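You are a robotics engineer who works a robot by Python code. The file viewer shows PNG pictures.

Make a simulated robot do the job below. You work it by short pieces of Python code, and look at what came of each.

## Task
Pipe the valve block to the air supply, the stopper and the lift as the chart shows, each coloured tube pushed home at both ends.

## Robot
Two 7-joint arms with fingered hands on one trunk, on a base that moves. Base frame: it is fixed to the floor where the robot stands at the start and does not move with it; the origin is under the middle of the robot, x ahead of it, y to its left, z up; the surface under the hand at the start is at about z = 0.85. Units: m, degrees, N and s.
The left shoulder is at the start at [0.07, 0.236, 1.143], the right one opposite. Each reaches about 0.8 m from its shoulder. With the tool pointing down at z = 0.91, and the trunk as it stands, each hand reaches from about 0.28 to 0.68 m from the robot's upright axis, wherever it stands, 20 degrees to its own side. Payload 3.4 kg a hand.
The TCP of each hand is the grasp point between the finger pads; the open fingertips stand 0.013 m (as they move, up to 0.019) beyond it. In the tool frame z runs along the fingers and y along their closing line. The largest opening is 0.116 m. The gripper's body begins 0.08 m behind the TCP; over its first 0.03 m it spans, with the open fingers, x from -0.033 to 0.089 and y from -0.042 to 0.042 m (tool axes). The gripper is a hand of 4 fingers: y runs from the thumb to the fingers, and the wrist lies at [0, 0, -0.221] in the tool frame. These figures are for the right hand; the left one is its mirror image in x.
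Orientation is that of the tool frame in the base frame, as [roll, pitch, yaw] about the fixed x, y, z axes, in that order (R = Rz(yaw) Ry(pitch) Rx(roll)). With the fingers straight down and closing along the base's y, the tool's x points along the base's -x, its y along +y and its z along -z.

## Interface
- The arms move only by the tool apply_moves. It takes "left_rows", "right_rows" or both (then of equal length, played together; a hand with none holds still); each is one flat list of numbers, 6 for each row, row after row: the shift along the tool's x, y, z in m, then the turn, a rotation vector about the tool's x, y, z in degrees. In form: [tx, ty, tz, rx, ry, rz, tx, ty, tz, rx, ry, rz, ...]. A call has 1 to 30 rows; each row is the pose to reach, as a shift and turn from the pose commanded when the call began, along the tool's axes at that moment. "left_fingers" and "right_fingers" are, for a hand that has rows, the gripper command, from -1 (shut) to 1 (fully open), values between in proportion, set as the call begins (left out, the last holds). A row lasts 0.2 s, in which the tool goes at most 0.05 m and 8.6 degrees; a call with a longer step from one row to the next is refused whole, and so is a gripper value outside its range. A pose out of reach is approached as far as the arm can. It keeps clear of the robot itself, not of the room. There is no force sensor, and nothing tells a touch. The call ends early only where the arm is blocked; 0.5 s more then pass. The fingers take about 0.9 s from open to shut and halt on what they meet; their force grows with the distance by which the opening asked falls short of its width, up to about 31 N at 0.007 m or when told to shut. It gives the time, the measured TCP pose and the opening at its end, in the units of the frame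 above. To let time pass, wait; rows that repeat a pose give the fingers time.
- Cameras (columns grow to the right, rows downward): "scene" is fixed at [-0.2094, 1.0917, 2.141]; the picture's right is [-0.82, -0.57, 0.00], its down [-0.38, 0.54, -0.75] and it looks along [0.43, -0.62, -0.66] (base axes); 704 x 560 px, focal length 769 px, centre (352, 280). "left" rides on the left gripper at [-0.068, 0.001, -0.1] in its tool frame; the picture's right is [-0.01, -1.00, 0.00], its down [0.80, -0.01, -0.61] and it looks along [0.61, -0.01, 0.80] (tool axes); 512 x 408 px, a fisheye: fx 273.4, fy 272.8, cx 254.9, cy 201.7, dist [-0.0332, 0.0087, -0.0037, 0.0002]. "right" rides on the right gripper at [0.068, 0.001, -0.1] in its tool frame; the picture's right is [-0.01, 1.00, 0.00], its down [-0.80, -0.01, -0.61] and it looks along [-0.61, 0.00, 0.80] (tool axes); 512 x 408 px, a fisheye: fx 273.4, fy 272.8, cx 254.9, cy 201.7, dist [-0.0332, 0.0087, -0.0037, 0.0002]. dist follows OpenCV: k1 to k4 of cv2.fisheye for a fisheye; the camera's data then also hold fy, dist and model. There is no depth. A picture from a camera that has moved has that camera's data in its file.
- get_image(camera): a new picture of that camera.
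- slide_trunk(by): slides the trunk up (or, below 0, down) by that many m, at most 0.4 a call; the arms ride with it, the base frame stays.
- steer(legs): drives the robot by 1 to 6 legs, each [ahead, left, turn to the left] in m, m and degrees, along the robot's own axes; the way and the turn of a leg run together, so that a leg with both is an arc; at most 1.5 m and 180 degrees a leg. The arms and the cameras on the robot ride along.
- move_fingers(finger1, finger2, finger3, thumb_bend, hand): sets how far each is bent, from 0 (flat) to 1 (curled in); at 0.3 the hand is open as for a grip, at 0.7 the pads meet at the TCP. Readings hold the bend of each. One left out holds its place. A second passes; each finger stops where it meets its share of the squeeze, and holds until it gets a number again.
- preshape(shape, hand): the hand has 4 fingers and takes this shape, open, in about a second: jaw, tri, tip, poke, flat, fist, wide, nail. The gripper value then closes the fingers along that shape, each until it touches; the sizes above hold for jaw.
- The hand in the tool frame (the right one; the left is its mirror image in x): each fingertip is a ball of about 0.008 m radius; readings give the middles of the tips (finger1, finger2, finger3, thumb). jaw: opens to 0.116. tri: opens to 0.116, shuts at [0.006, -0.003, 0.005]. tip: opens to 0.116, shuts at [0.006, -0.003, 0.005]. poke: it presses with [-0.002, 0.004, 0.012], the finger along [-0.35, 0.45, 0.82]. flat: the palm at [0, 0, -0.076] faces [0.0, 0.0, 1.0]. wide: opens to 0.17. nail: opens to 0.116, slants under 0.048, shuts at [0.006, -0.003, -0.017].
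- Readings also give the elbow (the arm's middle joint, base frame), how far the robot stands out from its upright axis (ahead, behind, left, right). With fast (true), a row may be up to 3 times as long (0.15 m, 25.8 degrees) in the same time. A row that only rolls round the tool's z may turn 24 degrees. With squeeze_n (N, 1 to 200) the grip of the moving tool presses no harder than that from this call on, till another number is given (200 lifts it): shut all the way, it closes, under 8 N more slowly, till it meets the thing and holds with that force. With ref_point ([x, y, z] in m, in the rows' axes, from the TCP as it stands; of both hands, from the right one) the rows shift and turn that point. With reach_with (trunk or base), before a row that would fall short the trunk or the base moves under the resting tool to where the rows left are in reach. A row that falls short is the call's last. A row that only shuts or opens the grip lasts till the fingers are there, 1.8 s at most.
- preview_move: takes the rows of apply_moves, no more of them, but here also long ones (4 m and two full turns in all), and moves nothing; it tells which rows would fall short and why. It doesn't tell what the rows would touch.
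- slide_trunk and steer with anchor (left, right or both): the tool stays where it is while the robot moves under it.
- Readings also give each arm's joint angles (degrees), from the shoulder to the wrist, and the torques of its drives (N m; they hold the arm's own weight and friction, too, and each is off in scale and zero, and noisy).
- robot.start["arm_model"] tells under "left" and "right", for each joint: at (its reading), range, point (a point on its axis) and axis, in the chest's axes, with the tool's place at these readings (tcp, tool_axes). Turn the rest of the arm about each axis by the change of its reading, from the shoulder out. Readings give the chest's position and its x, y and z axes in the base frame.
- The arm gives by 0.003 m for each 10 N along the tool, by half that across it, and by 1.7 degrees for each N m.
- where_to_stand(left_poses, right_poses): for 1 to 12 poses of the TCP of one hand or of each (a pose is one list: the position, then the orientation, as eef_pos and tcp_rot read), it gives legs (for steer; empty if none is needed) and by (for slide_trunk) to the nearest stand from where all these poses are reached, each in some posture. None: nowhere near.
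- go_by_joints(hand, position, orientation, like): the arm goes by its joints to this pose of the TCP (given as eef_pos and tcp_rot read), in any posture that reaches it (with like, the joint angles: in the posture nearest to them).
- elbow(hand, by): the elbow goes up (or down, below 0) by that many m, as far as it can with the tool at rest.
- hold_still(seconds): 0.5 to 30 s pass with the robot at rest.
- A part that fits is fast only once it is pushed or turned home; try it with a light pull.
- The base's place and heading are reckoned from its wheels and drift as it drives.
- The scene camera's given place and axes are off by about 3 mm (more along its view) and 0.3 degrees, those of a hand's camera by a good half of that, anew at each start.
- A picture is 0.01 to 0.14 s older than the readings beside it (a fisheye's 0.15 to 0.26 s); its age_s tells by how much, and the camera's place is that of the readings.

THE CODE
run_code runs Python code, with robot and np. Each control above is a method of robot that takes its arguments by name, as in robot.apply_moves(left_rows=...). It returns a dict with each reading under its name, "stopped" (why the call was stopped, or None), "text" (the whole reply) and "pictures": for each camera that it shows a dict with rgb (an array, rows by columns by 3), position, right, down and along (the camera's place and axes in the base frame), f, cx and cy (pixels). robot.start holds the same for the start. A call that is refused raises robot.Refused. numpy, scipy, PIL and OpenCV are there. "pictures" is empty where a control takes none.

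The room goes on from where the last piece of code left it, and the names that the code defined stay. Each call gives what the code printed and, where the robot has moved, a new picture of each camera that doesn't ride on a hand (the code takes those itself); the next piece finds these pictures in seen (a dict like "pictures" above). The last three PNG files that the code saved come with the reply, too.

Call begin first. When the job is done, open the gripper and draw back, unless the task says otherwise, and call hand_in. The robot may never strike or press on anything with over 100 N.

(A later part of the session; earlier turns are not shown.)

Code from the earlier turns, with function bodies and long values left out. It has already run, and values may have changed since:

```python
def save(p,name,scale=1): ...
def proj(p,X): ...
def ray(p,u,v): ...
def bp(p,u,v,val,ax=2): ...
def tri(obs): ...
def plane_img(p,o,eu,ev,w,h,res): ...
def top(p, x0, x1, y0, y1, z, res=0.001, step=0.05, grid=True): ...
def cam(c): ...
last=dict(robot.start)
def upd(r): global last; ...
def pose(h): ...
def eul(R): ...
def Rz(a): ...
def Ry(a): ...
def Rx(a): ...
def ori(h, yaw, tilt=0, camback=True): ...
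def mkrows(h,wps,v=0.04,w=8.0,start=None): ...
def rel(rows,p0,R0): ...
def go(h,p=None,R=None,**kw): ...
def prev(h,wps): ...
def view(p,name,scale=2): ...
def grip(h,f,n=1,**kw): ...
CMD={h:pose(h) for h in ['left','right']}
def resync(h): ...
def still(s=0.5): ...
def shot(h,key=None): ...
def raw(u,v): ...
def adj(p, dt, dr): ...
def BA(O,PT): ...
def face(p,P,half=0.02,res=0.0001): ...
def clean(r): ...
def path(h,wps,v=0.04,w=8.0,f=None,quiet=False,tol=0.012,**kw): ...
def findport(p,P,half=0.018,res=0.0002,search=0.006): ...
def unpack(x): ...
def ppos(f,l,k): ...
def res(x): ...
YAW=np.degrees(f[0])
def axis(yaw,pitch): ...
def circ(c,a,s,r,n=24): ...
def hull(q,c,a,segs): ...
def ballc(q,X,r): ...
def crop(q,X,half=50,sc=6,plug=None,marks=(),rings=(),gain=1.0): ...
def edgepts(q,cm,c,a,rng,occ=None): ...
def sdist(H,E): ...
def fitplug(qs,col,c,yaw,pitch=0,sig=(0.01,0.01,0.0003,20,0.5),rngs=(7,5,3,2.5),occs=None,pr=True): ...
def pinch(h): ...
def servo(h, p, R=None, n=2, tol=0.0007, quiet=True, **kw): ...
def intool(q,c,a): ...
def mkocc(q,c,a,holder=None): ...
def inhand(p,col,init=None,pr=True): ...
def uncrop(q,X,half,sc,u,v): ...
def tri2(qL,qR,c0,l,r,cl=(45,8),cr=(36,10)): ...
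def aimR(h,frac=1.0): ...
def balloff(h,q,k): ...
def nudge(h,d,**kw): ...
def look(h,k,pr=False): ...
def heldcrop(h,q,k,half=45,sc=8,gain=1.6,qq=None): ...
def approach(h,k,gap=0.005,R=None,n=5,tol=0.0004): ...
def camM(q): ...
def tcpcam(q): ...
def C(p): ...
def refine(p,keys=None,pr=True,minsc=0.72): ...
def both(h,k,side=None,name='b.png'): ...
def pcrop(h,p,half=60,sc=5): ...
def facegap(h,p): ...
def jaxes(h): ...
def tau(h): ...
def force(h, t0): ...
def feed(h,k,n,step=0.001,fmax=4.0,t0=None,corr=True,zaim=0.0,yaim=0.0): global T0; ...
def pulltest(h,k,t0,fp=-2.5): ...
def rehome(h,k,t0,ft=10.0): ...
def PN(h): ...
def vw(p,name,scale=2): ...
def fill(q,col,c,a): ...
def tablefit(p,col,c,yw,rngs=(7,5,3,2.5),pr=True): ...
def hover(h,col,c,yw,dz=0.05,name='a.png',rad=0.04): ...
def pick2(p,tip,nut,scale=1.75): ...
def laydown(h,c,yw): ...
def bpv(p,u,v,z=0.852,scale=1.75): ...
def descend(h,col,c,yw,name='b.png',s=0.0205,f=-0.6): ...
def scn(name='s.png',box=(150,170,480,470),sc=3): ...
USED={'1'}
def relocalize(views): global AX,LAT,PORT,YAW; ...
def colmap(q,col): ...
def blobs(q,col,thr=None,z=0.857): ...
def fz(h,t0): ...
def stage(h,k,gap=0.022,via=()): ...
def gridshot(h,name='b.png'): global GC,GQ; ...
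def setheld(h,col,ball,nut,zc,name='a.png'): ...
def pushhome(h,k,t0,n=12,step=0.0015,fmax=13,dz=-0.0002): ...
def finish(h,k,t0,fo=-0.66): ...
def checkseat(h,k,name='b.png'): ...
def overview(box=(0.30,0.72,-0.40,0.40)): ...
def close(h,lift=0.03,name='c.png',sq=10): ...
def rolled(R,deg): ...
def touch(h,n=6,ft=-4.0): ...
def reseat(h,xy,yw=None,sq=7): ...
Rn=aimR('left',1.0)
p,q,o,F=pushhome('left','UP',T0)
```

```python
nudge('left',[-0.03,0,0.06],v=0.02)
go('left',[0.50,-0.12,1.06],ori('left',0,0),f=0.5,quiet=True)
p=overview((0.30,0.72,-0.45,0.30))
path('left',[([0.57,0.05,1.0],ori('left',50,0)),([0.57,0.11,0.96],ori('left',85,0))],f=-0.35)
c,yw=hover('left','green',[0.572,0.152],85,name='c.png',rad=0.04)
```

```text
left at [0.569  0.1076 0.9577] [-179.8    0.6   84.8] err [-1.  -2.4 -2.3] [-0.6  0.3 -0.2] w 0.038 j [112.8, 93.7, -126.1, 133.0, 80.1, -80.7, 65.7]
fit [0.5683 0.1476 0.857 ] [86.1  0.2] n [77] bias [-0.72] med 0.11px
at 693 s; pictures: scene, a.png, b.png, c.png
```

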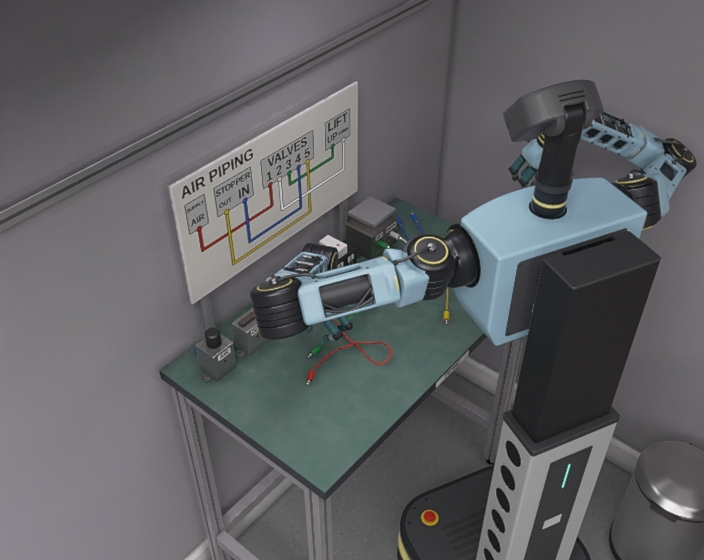

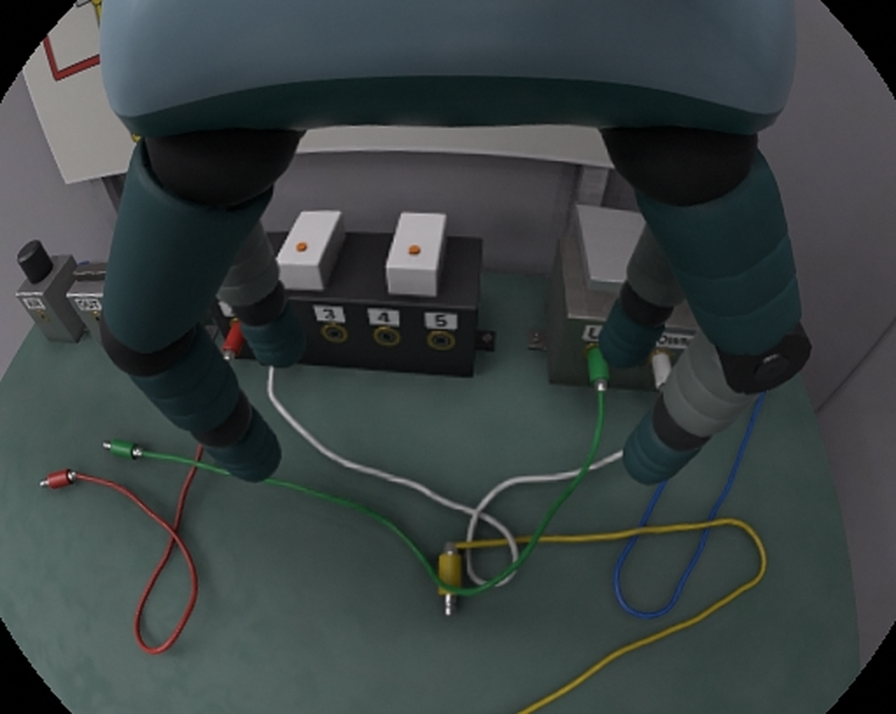

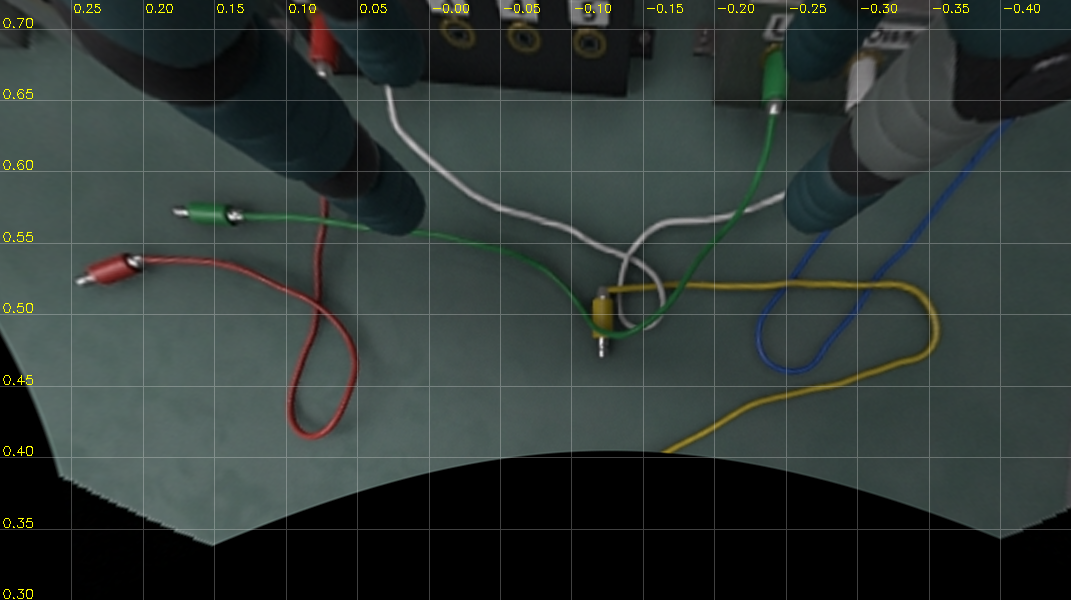

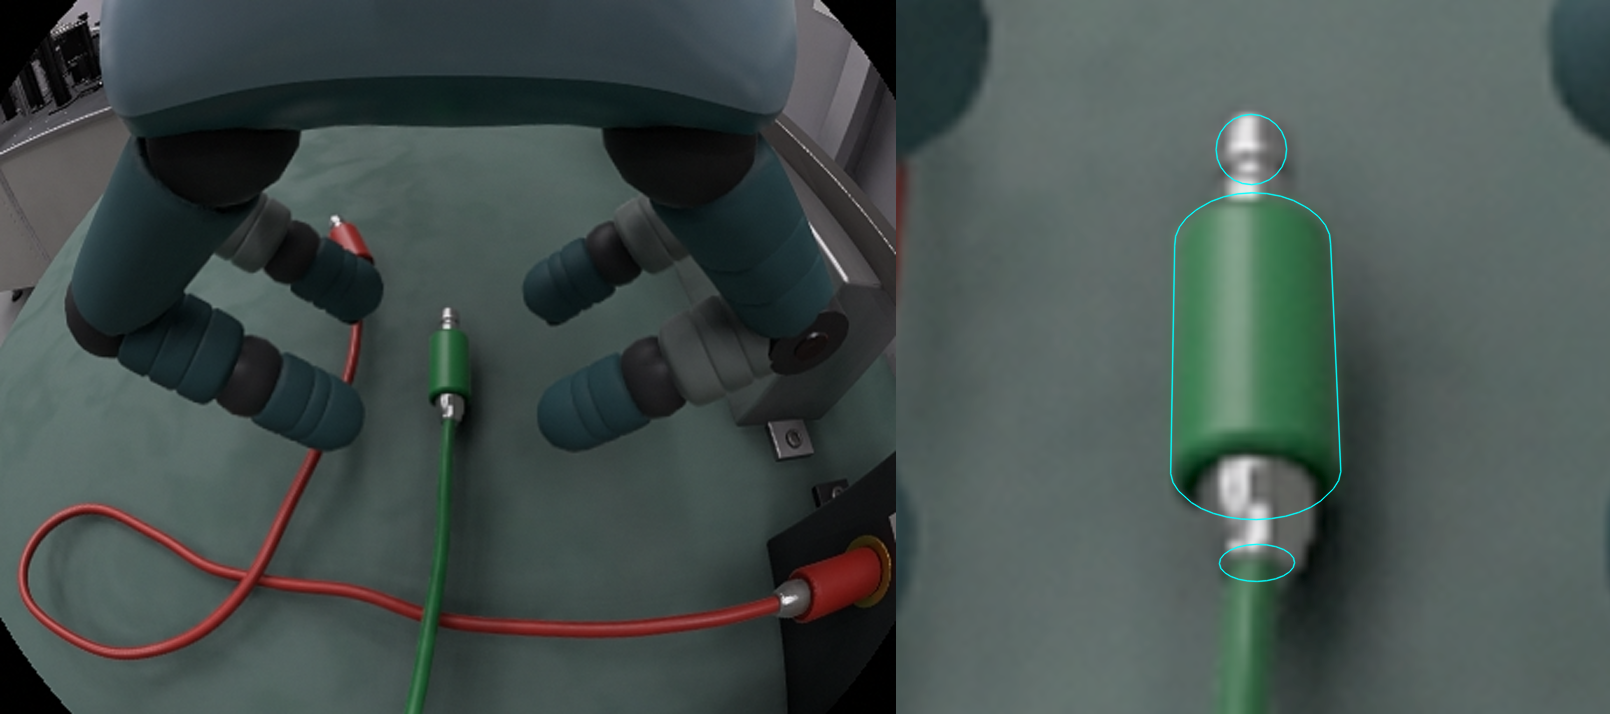

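```python
cG,ywG=c,yw
path('left',[([0.57,0.08,0.97],ori('left',50,0)),([0.54,-0.14,0.96],ori('left',0,0))],f=1.0)
p1=shot('left'); vw(p1,'a.png',1.75)
go('left',[0.50,-0.08,0.93],ori('left',-75,15)); p2=shot('left'); vw(p2,'b.png',1.75)
X=np.array([0.515,-0.14,0.858]); save(np.hstack([crop(C(p1),X,60,6,gain=1.4),crop(C(p2),X,60,6,gain=1.4)]),'c.png')
```

```text
left at [ 0.5376 -0.1429  0.959 ] [179.7   0.3   0.1] err [-2.4 -2.9 -1. ] [-0.3  0.3  0.1] w 0.1159 j [97.5, 35.4, -108.6, 108.3, 91.4, -74.3, 12.0]
left at [ 0.4996 -0.0821  0.9275] [179.6 -15.4 -74.7] err [-0.4 -2.1 -2.5] [-0.5  0.3  0.2] w 0.1159 j [99.7, 56.2, -120.9, 134.8, 67.0, -57.6, -50.5]
at 699 s; pictures: scene, a.png, b.png, c.png
```

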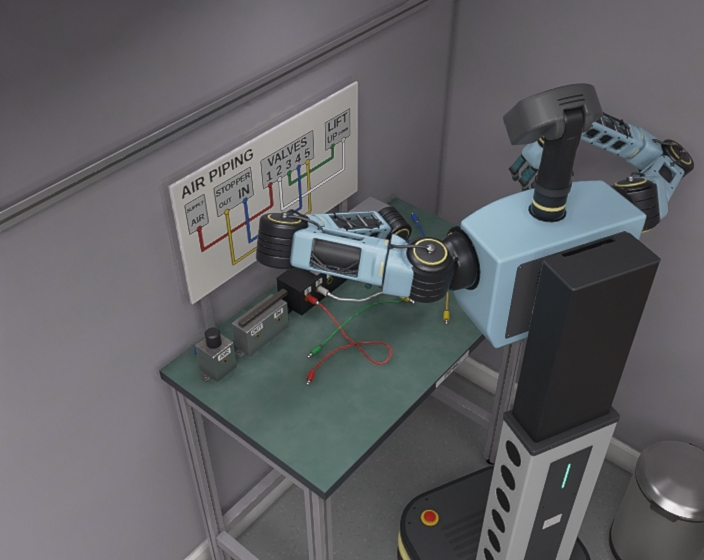

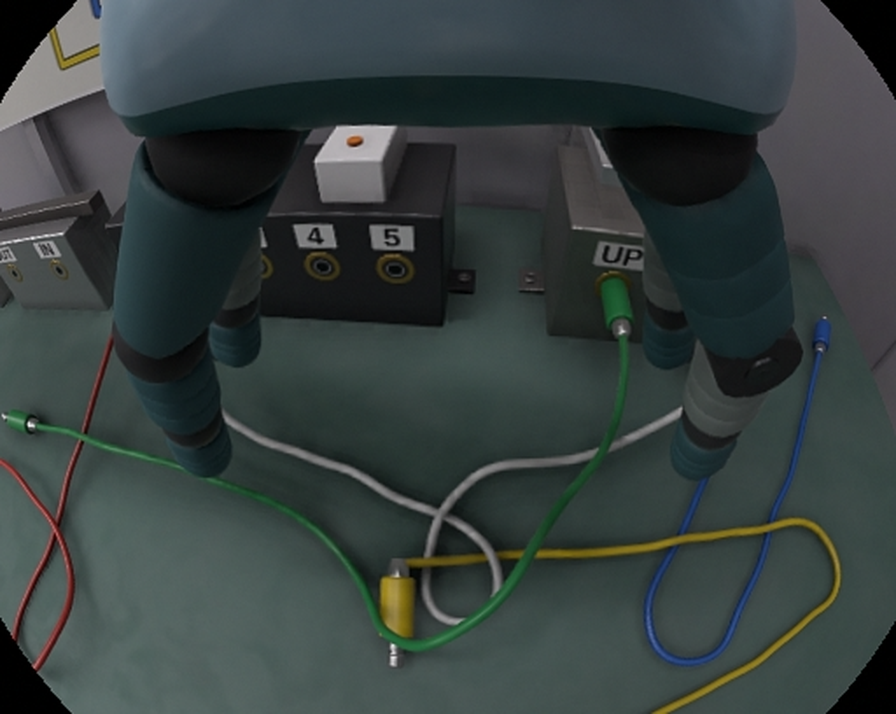

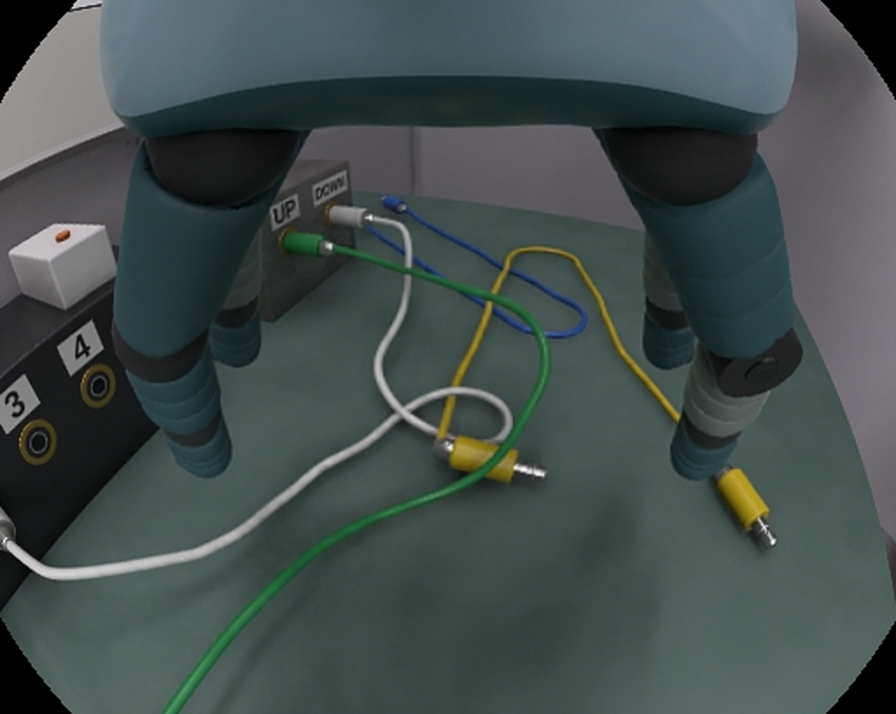

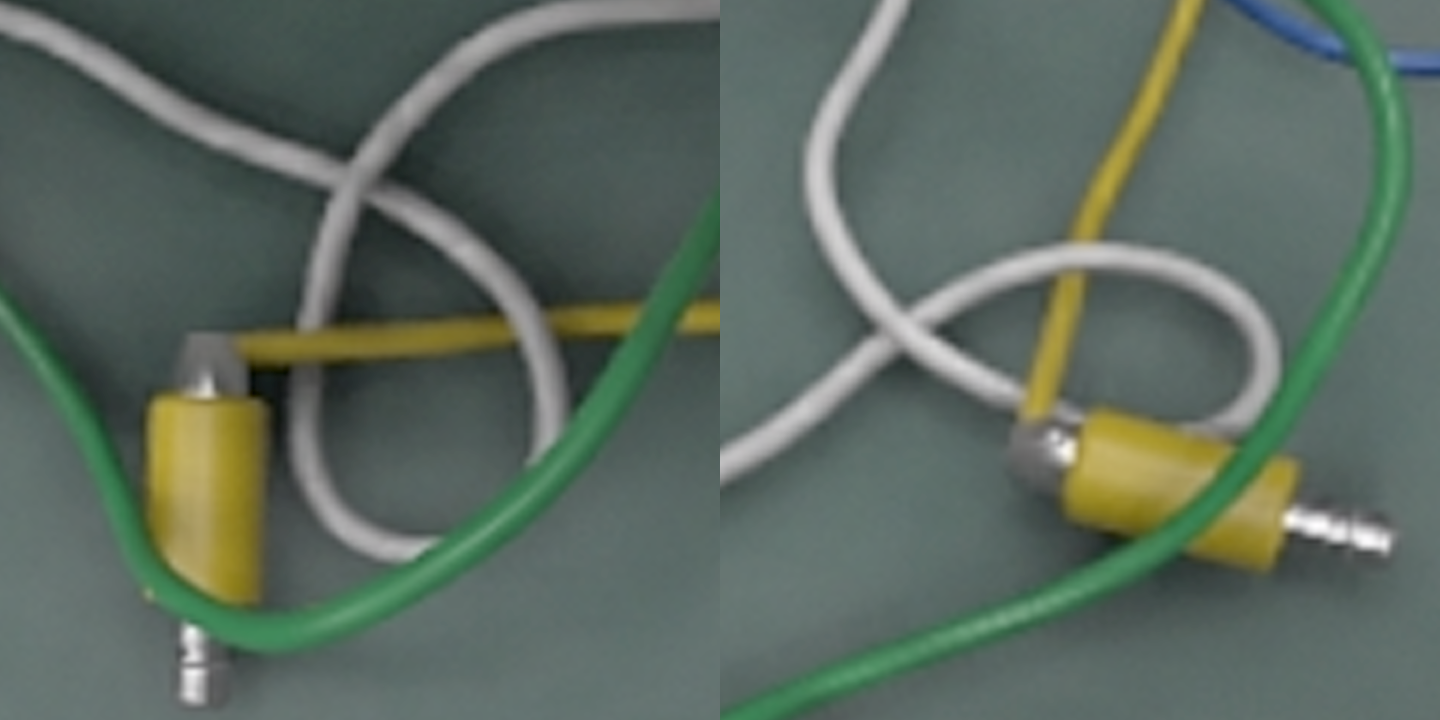

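```python
path('left',[([0.53,-0.06,0.98],ori('left',-20,0)),([0.57,0.05,1.0],ori('left',50,0)),([0.57,0.11,0.96],ori('left',85,0))],f=-0.35,quiet=True)
c,yw=hover('left','green',cG,ywG,name='a.png',rad=0.03)
c,yw=descend('left','green',c,yw,s=0.0205)
touch('left')
```

```text
fit [0.5695 0.1475 0.857 ] [86.2  0.1] n [75] bias [-0.76] med 0.18px
left servo err [-0.7  1.1 -0.6] cmd-p [1.4 2.8 2.6]
fit [0.569  0.1476 0.857 ] [86.1  0.1] n [92] bias [-0.88] med 0.16px
 in tool [ 19.2  -0.3 -12.7] yaw -0.1 z 0.8446 cmd 0.8475
 in tool [ 19.9   0.2 -13.5] yaw 0.2 z 0.8431 cmd 0.8459
  z 0.8411 cmd 0.8449 F [-0.2  0.2 -1.6]
  z 0.8409 cmd 0.8439 F [-0.8 -0.5 -5.5]
at 715 s; pictures: scene, a.png, b.png
```

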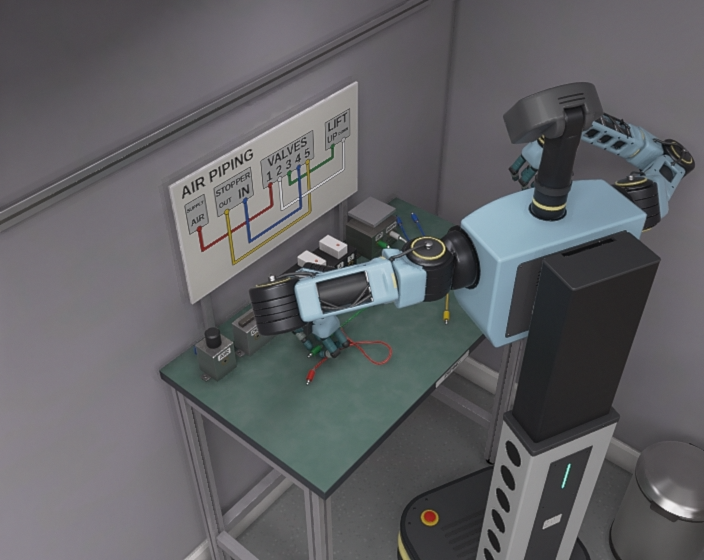

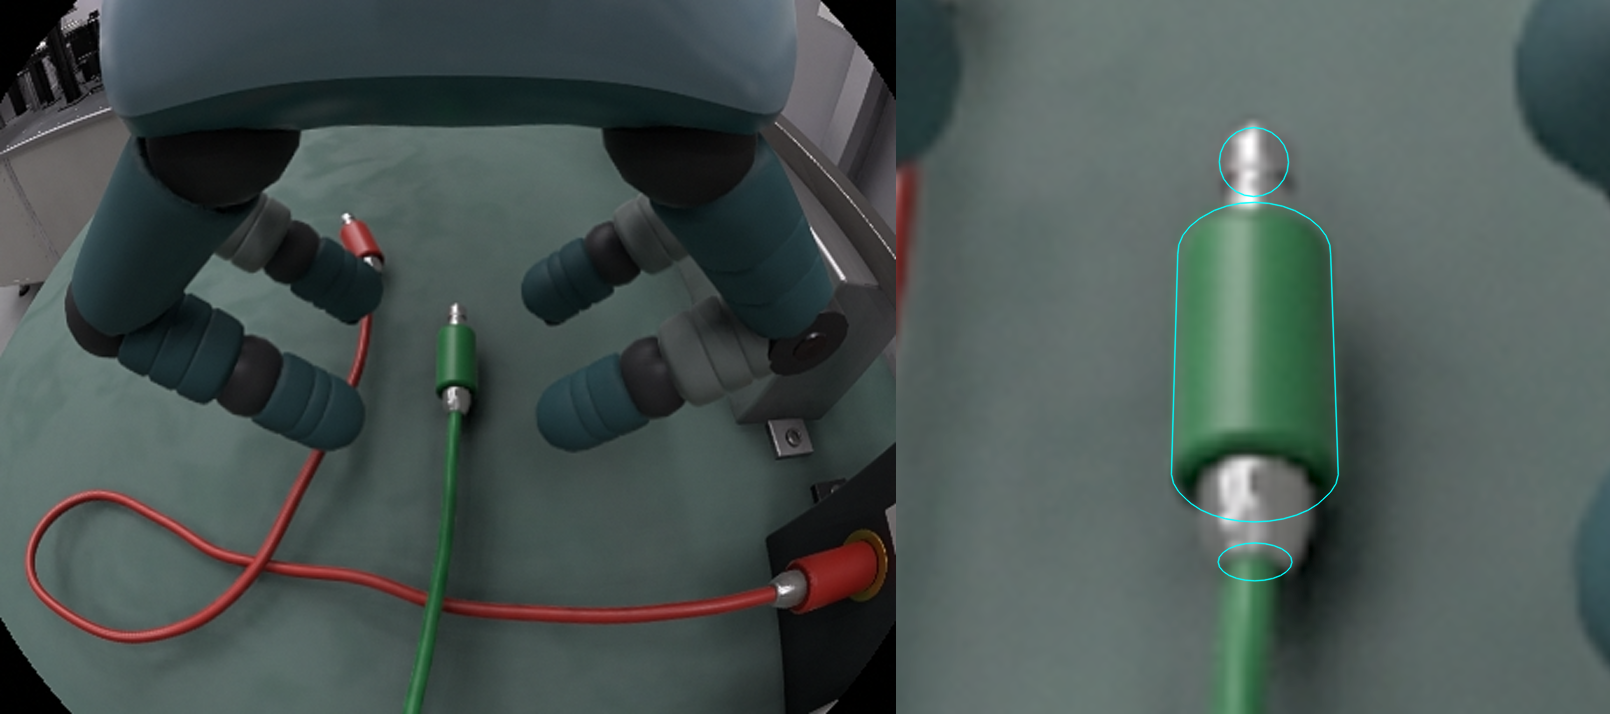

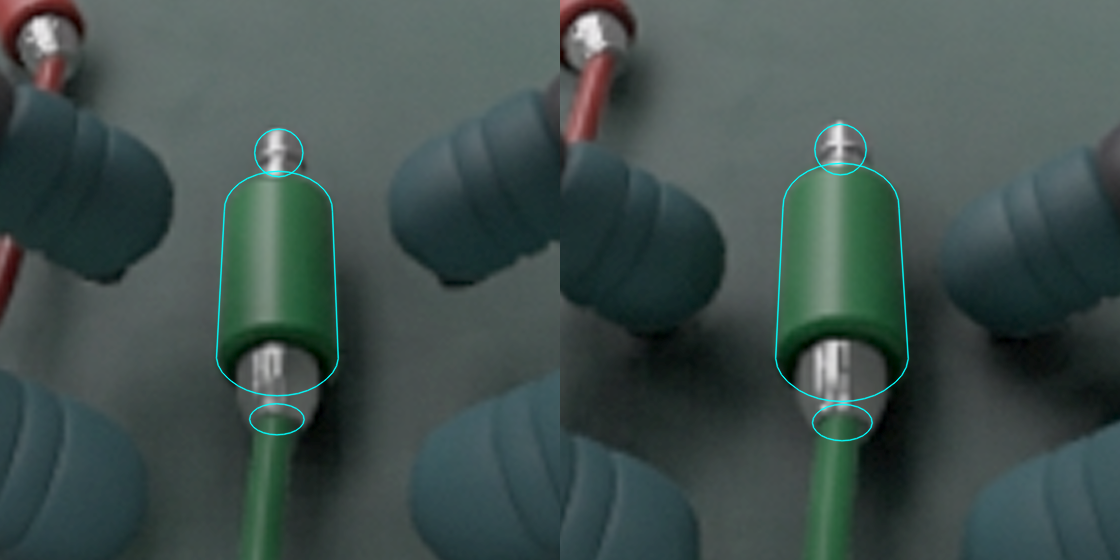

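```python
p=close('left',lift=0.055,sq=7)
p=stage('left','3',via=[([0.565,0.06,0.915],ori('left',60,0)),([0.565,-0.02,0.905],ori('left',10,0))]); vw(p,'a.png',1.5)
```

```text
[[-0.0186, 0.0085, -0.0181], [0.0198, 0.0116, -0.0185], [0.0186, -0.0131, -0.0172], [-0.0191, -0.0076, -0.0161]]
[ 0.0198  0.0116 -0.0185  0.0186 -0.0131 -0.0172]
left at [ 0.592  -0.0323  0.8774] [179.5   0.   -4.4] err [-1.8 -3.6 -2.1] [-0.5  0.   0.2] w 0.0029 j [89.2, 55.1, -115.6, 110.8, 79.7, -65.2, -6.1]
refine left ['IN', '3', '4'] [-0.51 -1.32  0.09  0.05 -0.02  0.01] [ 0. -0. -0. -0. -0. -0.]
[-0.0186  0.0085 -0.0181  0.0198  0.0116 -0.0185  0.0186 -0.0131 -0.0172 -0.0191 -0.0076 -0.0161]
at 725 s; pictures: scene, c.png, b.png, a.png
```

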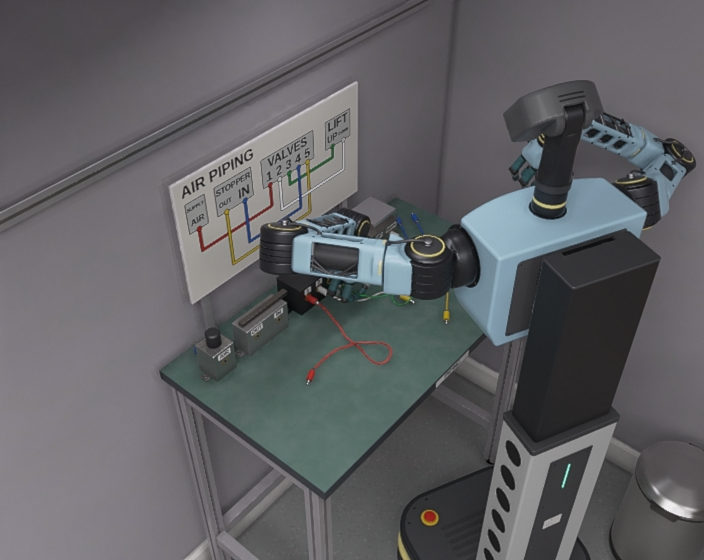

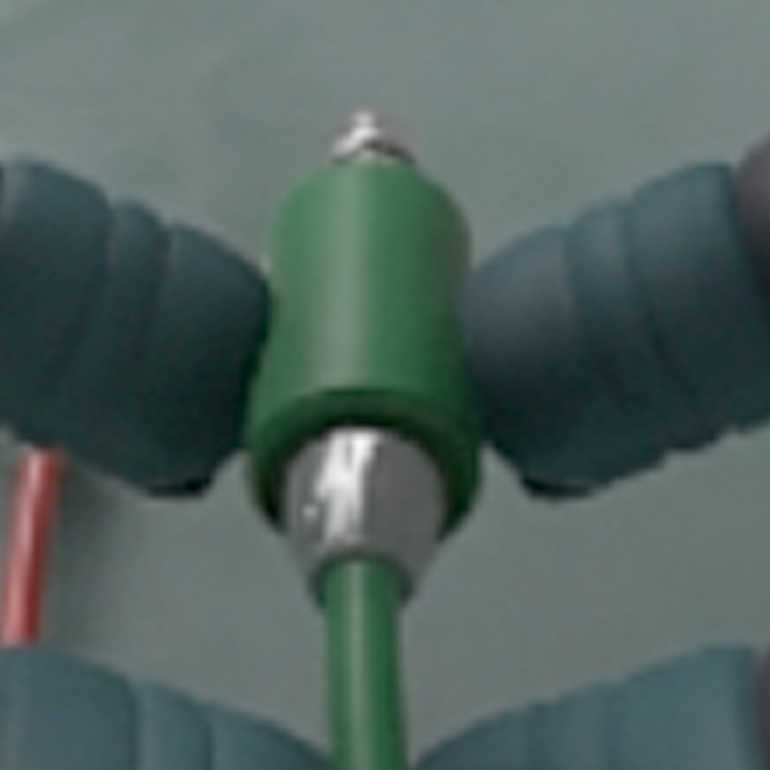

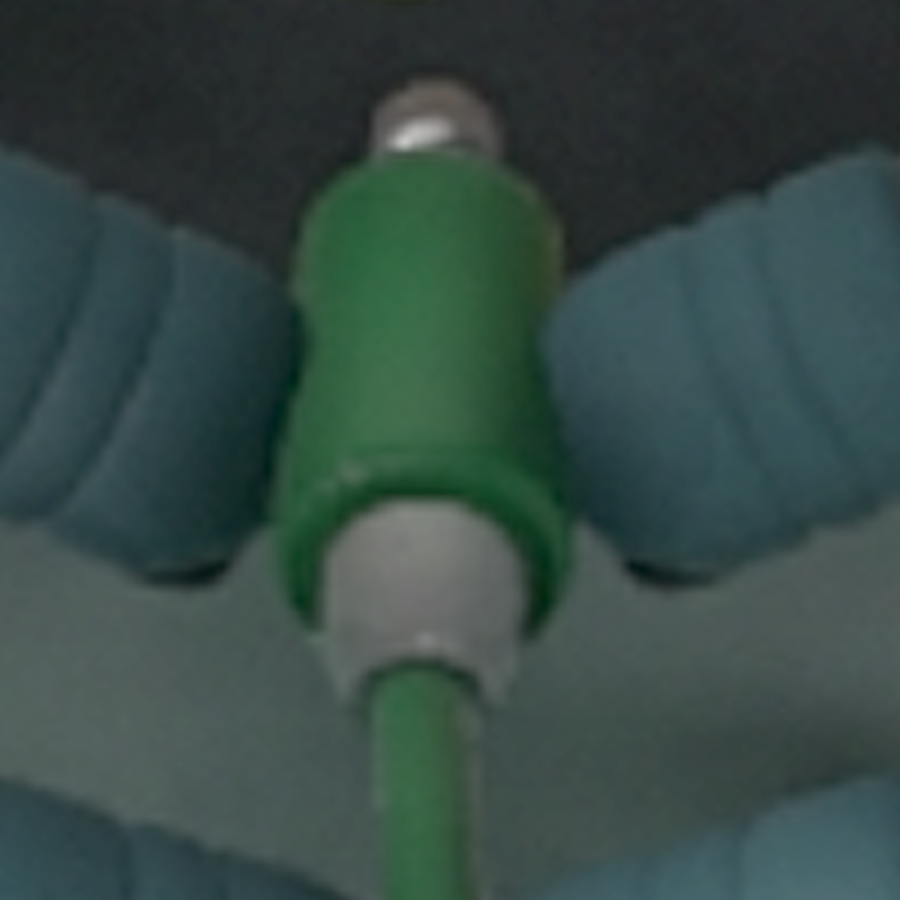

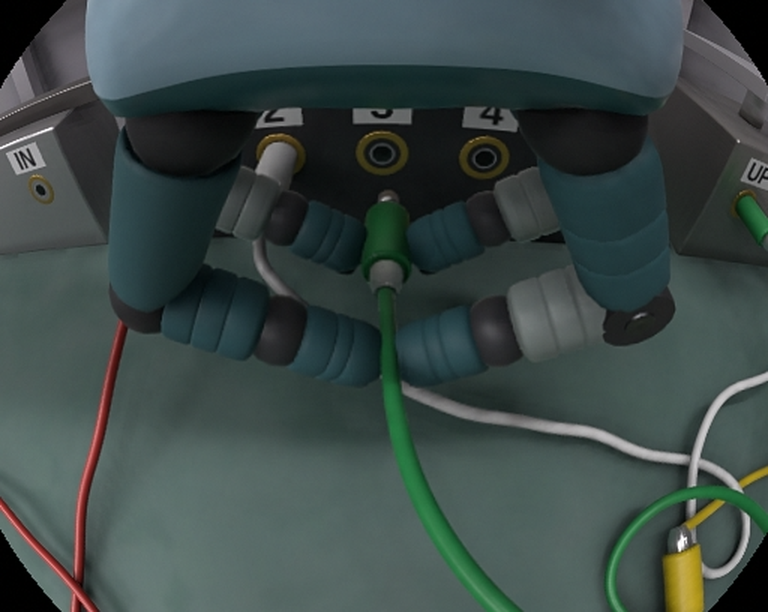

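```python
setheld('left','green',(436,140),(420,688),-0.0176)
Rn=rolled(aimR('left',1.0),9); print(eul(Rn))
p,q,o=approach('left','3',0.0035,Rn,n=5,tol=0.00035)
save(heldcrop('left',q,'3'),'c.png')
p,q,o,F=feed('left','3',8,step=0.0014,fmax=3.6)
both('left','3');
```

```text
centre [20.1 -1.1] yaw, nose-down [0.7 5.6]
[-170.9574   -5.5831   -4.7608]
 off [-8.26 -3.1  -2.97]
 off [-3.95 -0.19 -0.64]
 off [-3.76  0.11 -0.34]
  off [-1.41  0.33  0.85] F [ 0.  -0.1] ['IN', '3'] w 24.7
  off [-0.11  0.37  0.43] F [ 0. -0.] ['IN', '3'] w 24.7
  off [ 0.99 -0.3   0.69] F [ 0.1 -0.2] ['IN', '3'] w 24.7
  off [1.99 0.62 0.18] F [0.1 0.1] ['IN', '3'] w 24.7
  off [ 3.58 -0.13  0.07] F [0.8 0.1] ['IN', '3'] w 24.7
  off [ 4.08 -0.23 -0.15] F [2.1 0.8] ['IN', '3'] w 24.7
  off [ 5.37 -0.6   0.13] F [2.8 1. ] ['IN', '3'] w 24.7
  off [8.37 0.55 0.87] F [2. 1.] ['IN'] w 24.7
off [8.36 0.55 0.86] pose-cmd [-1.  -2.4 -1.5] ['IN'] [ 0.0198  0.0116 -0.0185  0.0186 -0.0131 -0.0172]
at 738 s; pictures: scene, a.png, c.png, b.png
```

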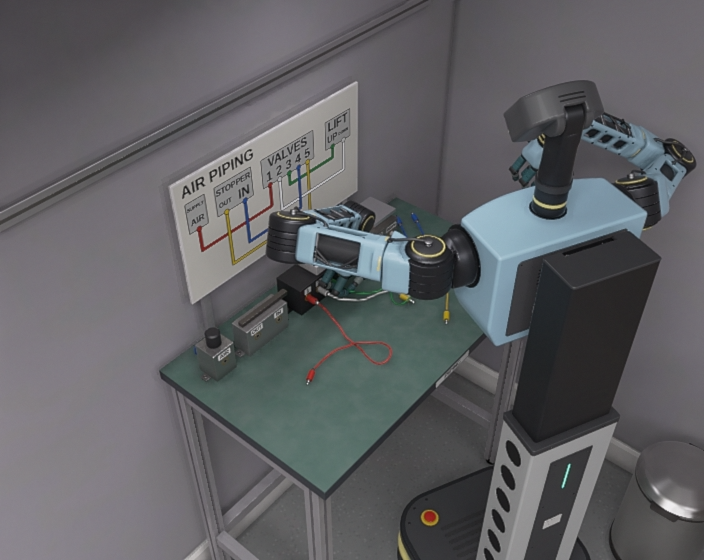

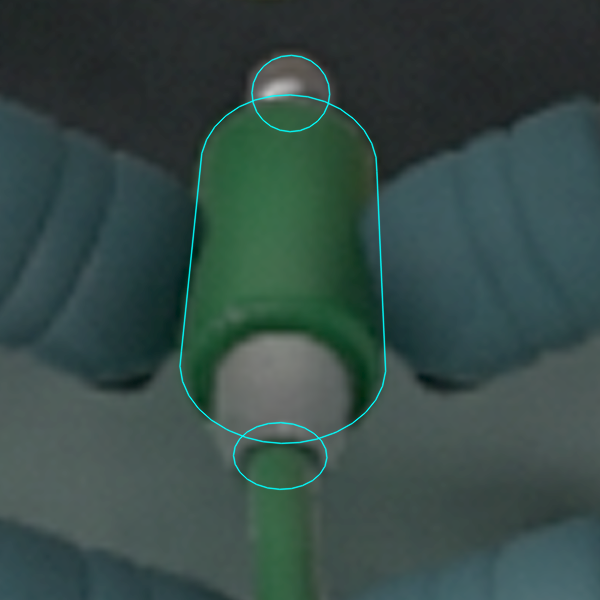

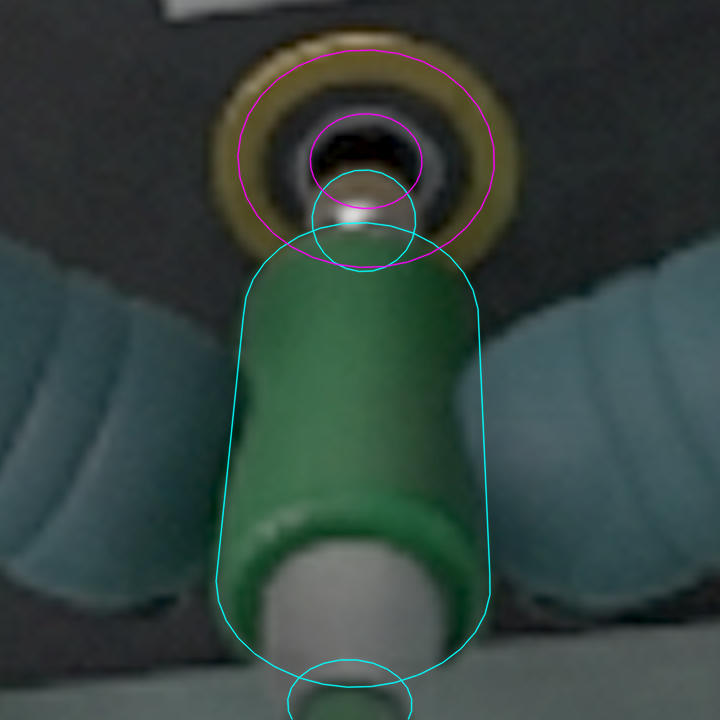

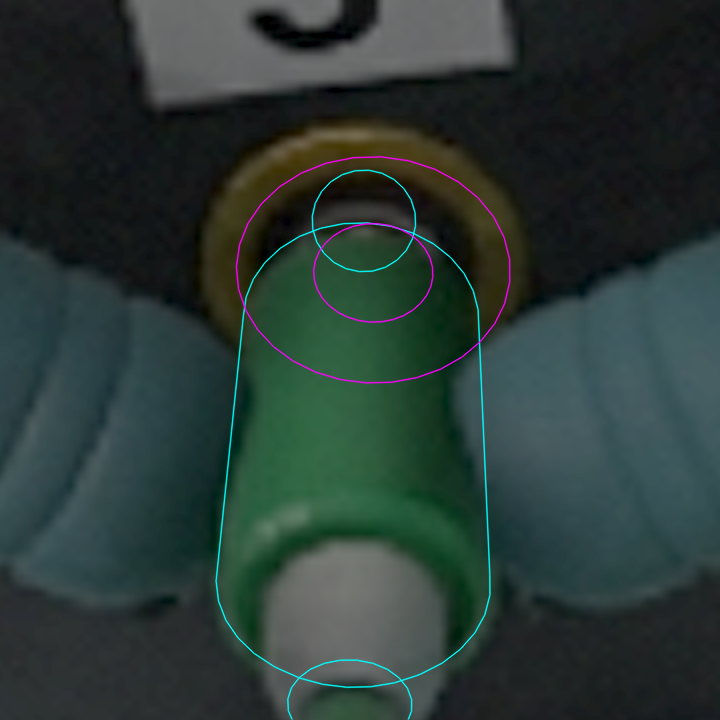

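```python
def finish(h,k,t0,fo=-0.66,lift=True):
    F=force(h,t0)
    nudge(h,[0.0006,-np.clip(F[1]*0.0002,-0.001,0.001),0]); p,q,o=look(h,k); F=force(h,t0); print('  end',(o*1000).round(2),F.round(1))
    nudge(h,[-max(0,F[0]-1)*0.0005,0,0],v=0.002)
    for i in range(8):
        p,q,o=look(h,k); F=force(h,t0); print('  pull',(o*1000).round(2),'F',F.round(1))
        if F[0]<-2.2 or o[0]<0.0115: break
        nudge(h,[-0.001,0,0])
    ok=F[0]<-2.2
    rehome(h,k,t0)
    grip(h,fo); still(0.5)
    if lift: nudge(h,[-0.004,0,0.03],v=0.008)
    USED.add(k); return ok
nudge('left',[0,0,-0.0002],f=-1,squeeze_n=10)
p,q,o,F=pushhome('left','3',T0,dz=-0.0001)
both('left','3',name='c.png');
if o[0]>0.0135 and F[0]>10:
    print(finish('left','3',T0,fo=-0.66,lift=False)); checkseat('left','3')
```

```text
off [8.64 0.54 0.51] F [2.6 1.5] ['IN'] w 23.7
  off [9.46 0.07 0.77] F [4.  1.7] ['IN'] w 23.7
  off [ 9.81 -0.13  0.8 ] F [4.8 2.2] ['IN'] w 23.7
  off [10.37 -0.46  0.39] F [6.6 2.9] ['IN'] w 23.7
  off [10.93 -0.48  0.09] F [7.5 3.6] ['IN'] w 23.7
  off [14.34 -0.03  0.04] F [5.8 3.3] ['IN'] w 23.7
  off [15.95  0.42 -0.2 ] F [6.3 2.8] ['IN'] w 23.7
  off [16.35  0.57  0.21] F [8.7 4.7] ['IN'] w 23.7
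  off [16.53  0.59 -0.04] F [9.8 6.5] ['IN'] w 23.7
  off [16.12 -0.43  0.62] F [12.4  6.1] ['IN'] w 24.2
off [16.13 -0.44  0.63] pose-cmd [-7.4 -2.5 -2.6] ['IN'] [ 0.0198  0.0116 -0.0185  0.0196 -0.0126 -0.018 ]
  end [16.17 -0.71  0.5 ] [12.6  5.8]
  pull [15.91 -0.22  0.23] F [5.8 1.7]
  pull [15.6  -0.24  0.25] F [3.  0.3]
  pull [15.58 -0.24  0.31] F [2.6 0.3]
  pull [15.18 -0.58  0.49] F [ 0.4 -0.7]
  pull [15.1  -0.61  0.22] F [-0.6 -1.8]
  pull [14.78 -0.65  0.31] F [-2.9 -2.3]
  home off [16.1  -1.71  0.42] F [11.2  3.2]
  relaxed [16.29  0.32 -0.16] [3.7 1.5]
True
refine left ['IN'] [-0.39 -0.87  0.57  0.05 -0.07 -0.05] [-0.1 -0. ]
at 764 s; pictures: scene, c.png, b.png
```

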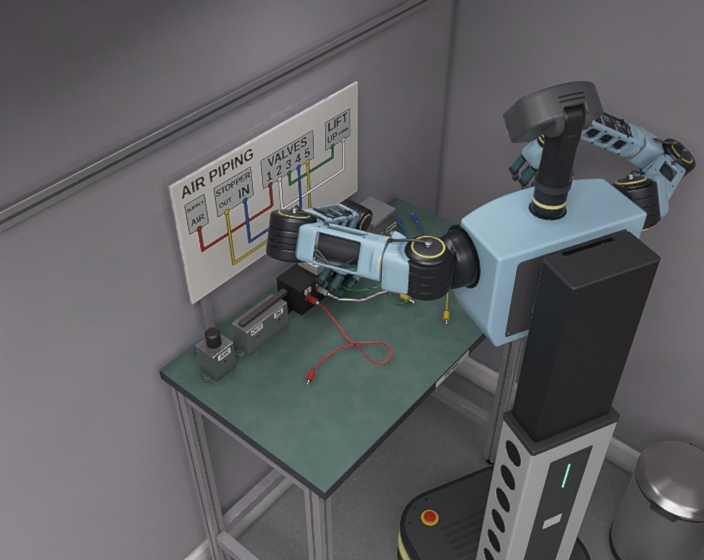

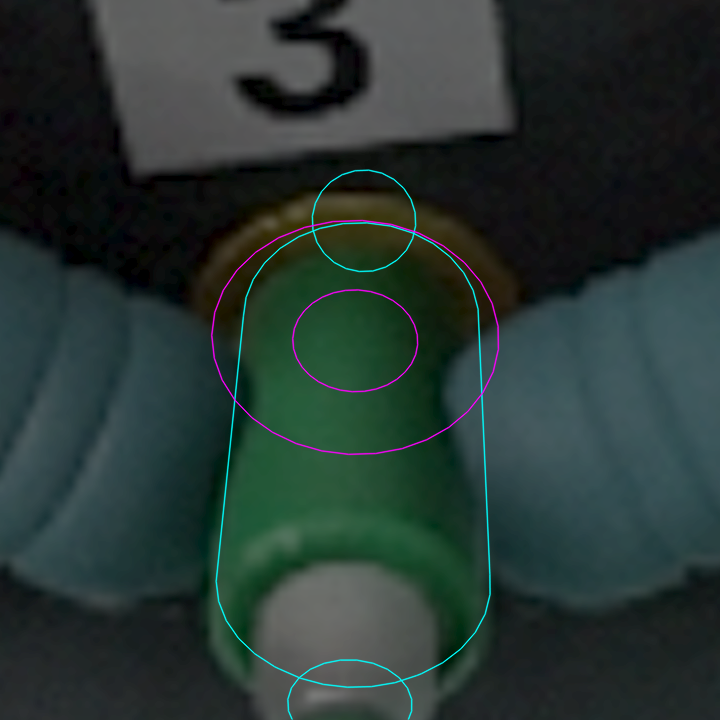

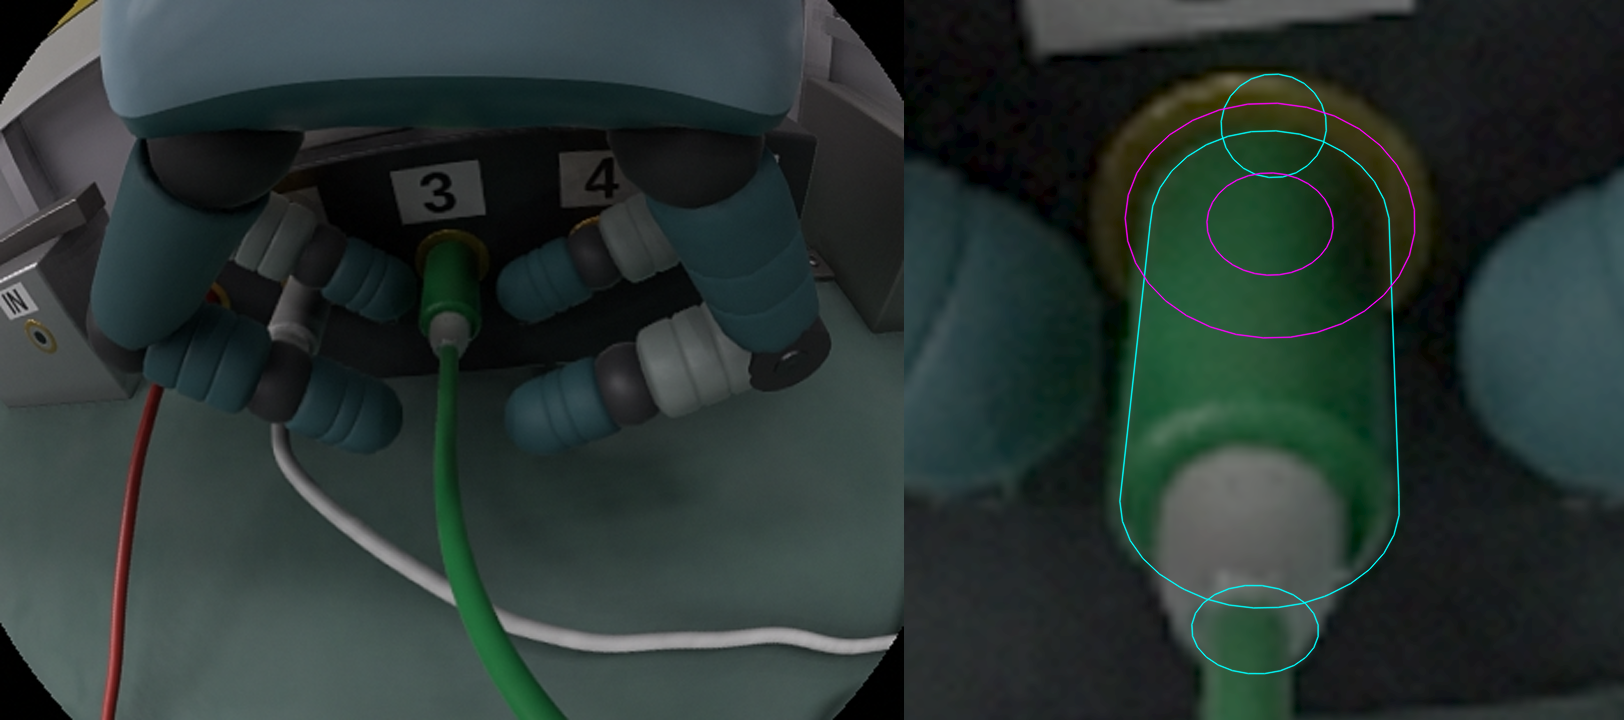

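```python
nudge('left',[-0.003,0,0.03],v=0.008); nudge('left',[-0.03,0,0.06],v=0.02)
go('left',[0.47,-0.17,1.06],ori('left',-10,0),f=0.7,quiet=True)
p=overview((0.28,0.72,-0.48,0.25))
```

```text
at 770 s; pictures: scene, a.png, b.png
```

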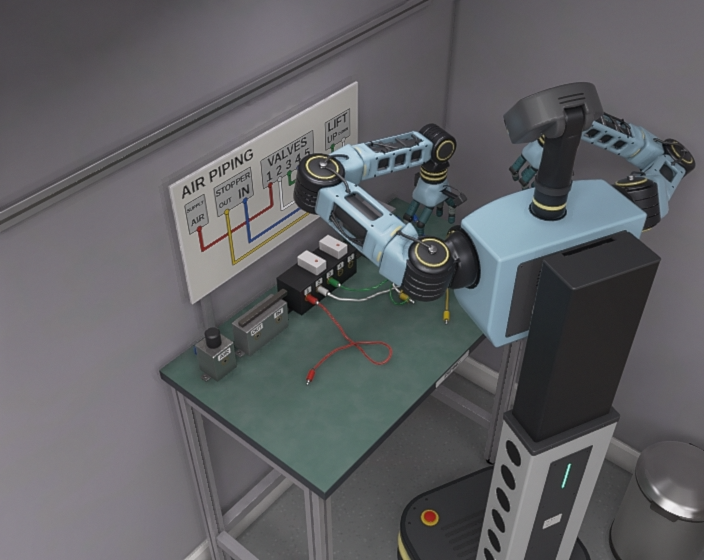

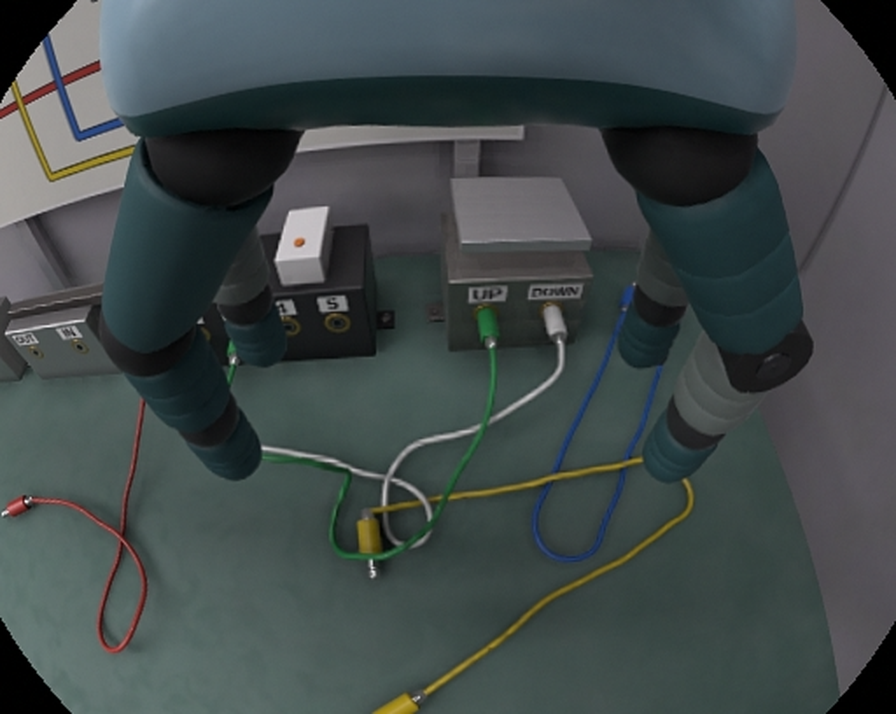

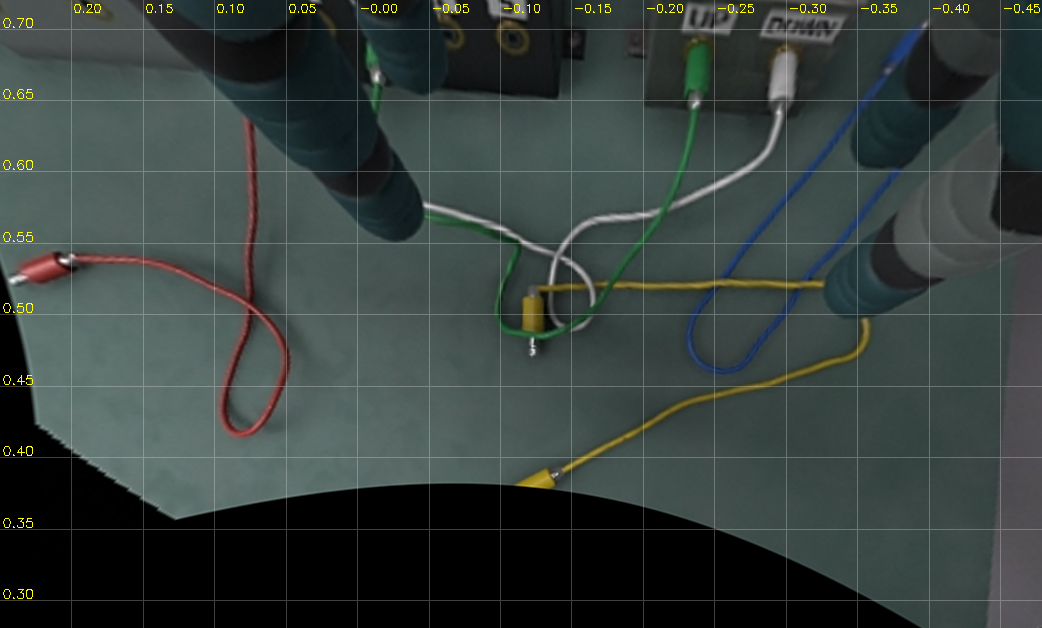

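```python
r=upd(robot.steer(legs=[[0,0,18]])); print(clean(r),last['robot x, y, heading'])
r=upd(robot.slide_trunk(by=-0.05)); still(1.0); resync('left'); resync('right'); print(last['left_eef_pos'],last['right_eef_pos'],last['chest position'])
vs=[]
grip('left',1.0)
for pos,yw_,tl in [([0.55,-0.06,0.97],-10,10),([0.55,-0.02,0.97],-30,10),([0.57,0.12,0.96],10,10),([0.58,0.20,0.95],-20,10),([0.59,0.27,0.95],-5,10)]:
    go('left',pos,ori('left',yw_,tl),quiet=True); vs.append(shot('left'))
relocalize(vs)
p=vs[-1]; vw(p,'a.png',1.75); print(blobs(C(p),'red'))
```

```text
[] [0.1146, -0.0183, -12.2]
[0.5016, -0.052, 1.0111] [0.4361, -0.2888, 1.0782] [0.1181, -0.0158, 1.1888]
shift [ 0.5   1.46  0.3  -0.03] 13 [(0, 'IN'), (0, '4'), (0, '5'), (1, 'IN'), (1, '4'), (1, '5'), (2, 'OUT'), (2, 'IN'), (2, '4'), (3, 'OUT'), (3, 'IN'), (4, 'AIR'), (4, 'OUT')] rms px 0.047931672517806105
[(array([0.5337, 0.2147, 0.857 ]), np.float64(111.53910607092352), 358), (array([ 0.7028, -0.0167,  0.857 ]), np.float64(157.0400067570428), 94)]
at 784 s; pictures: scene, a.png
```

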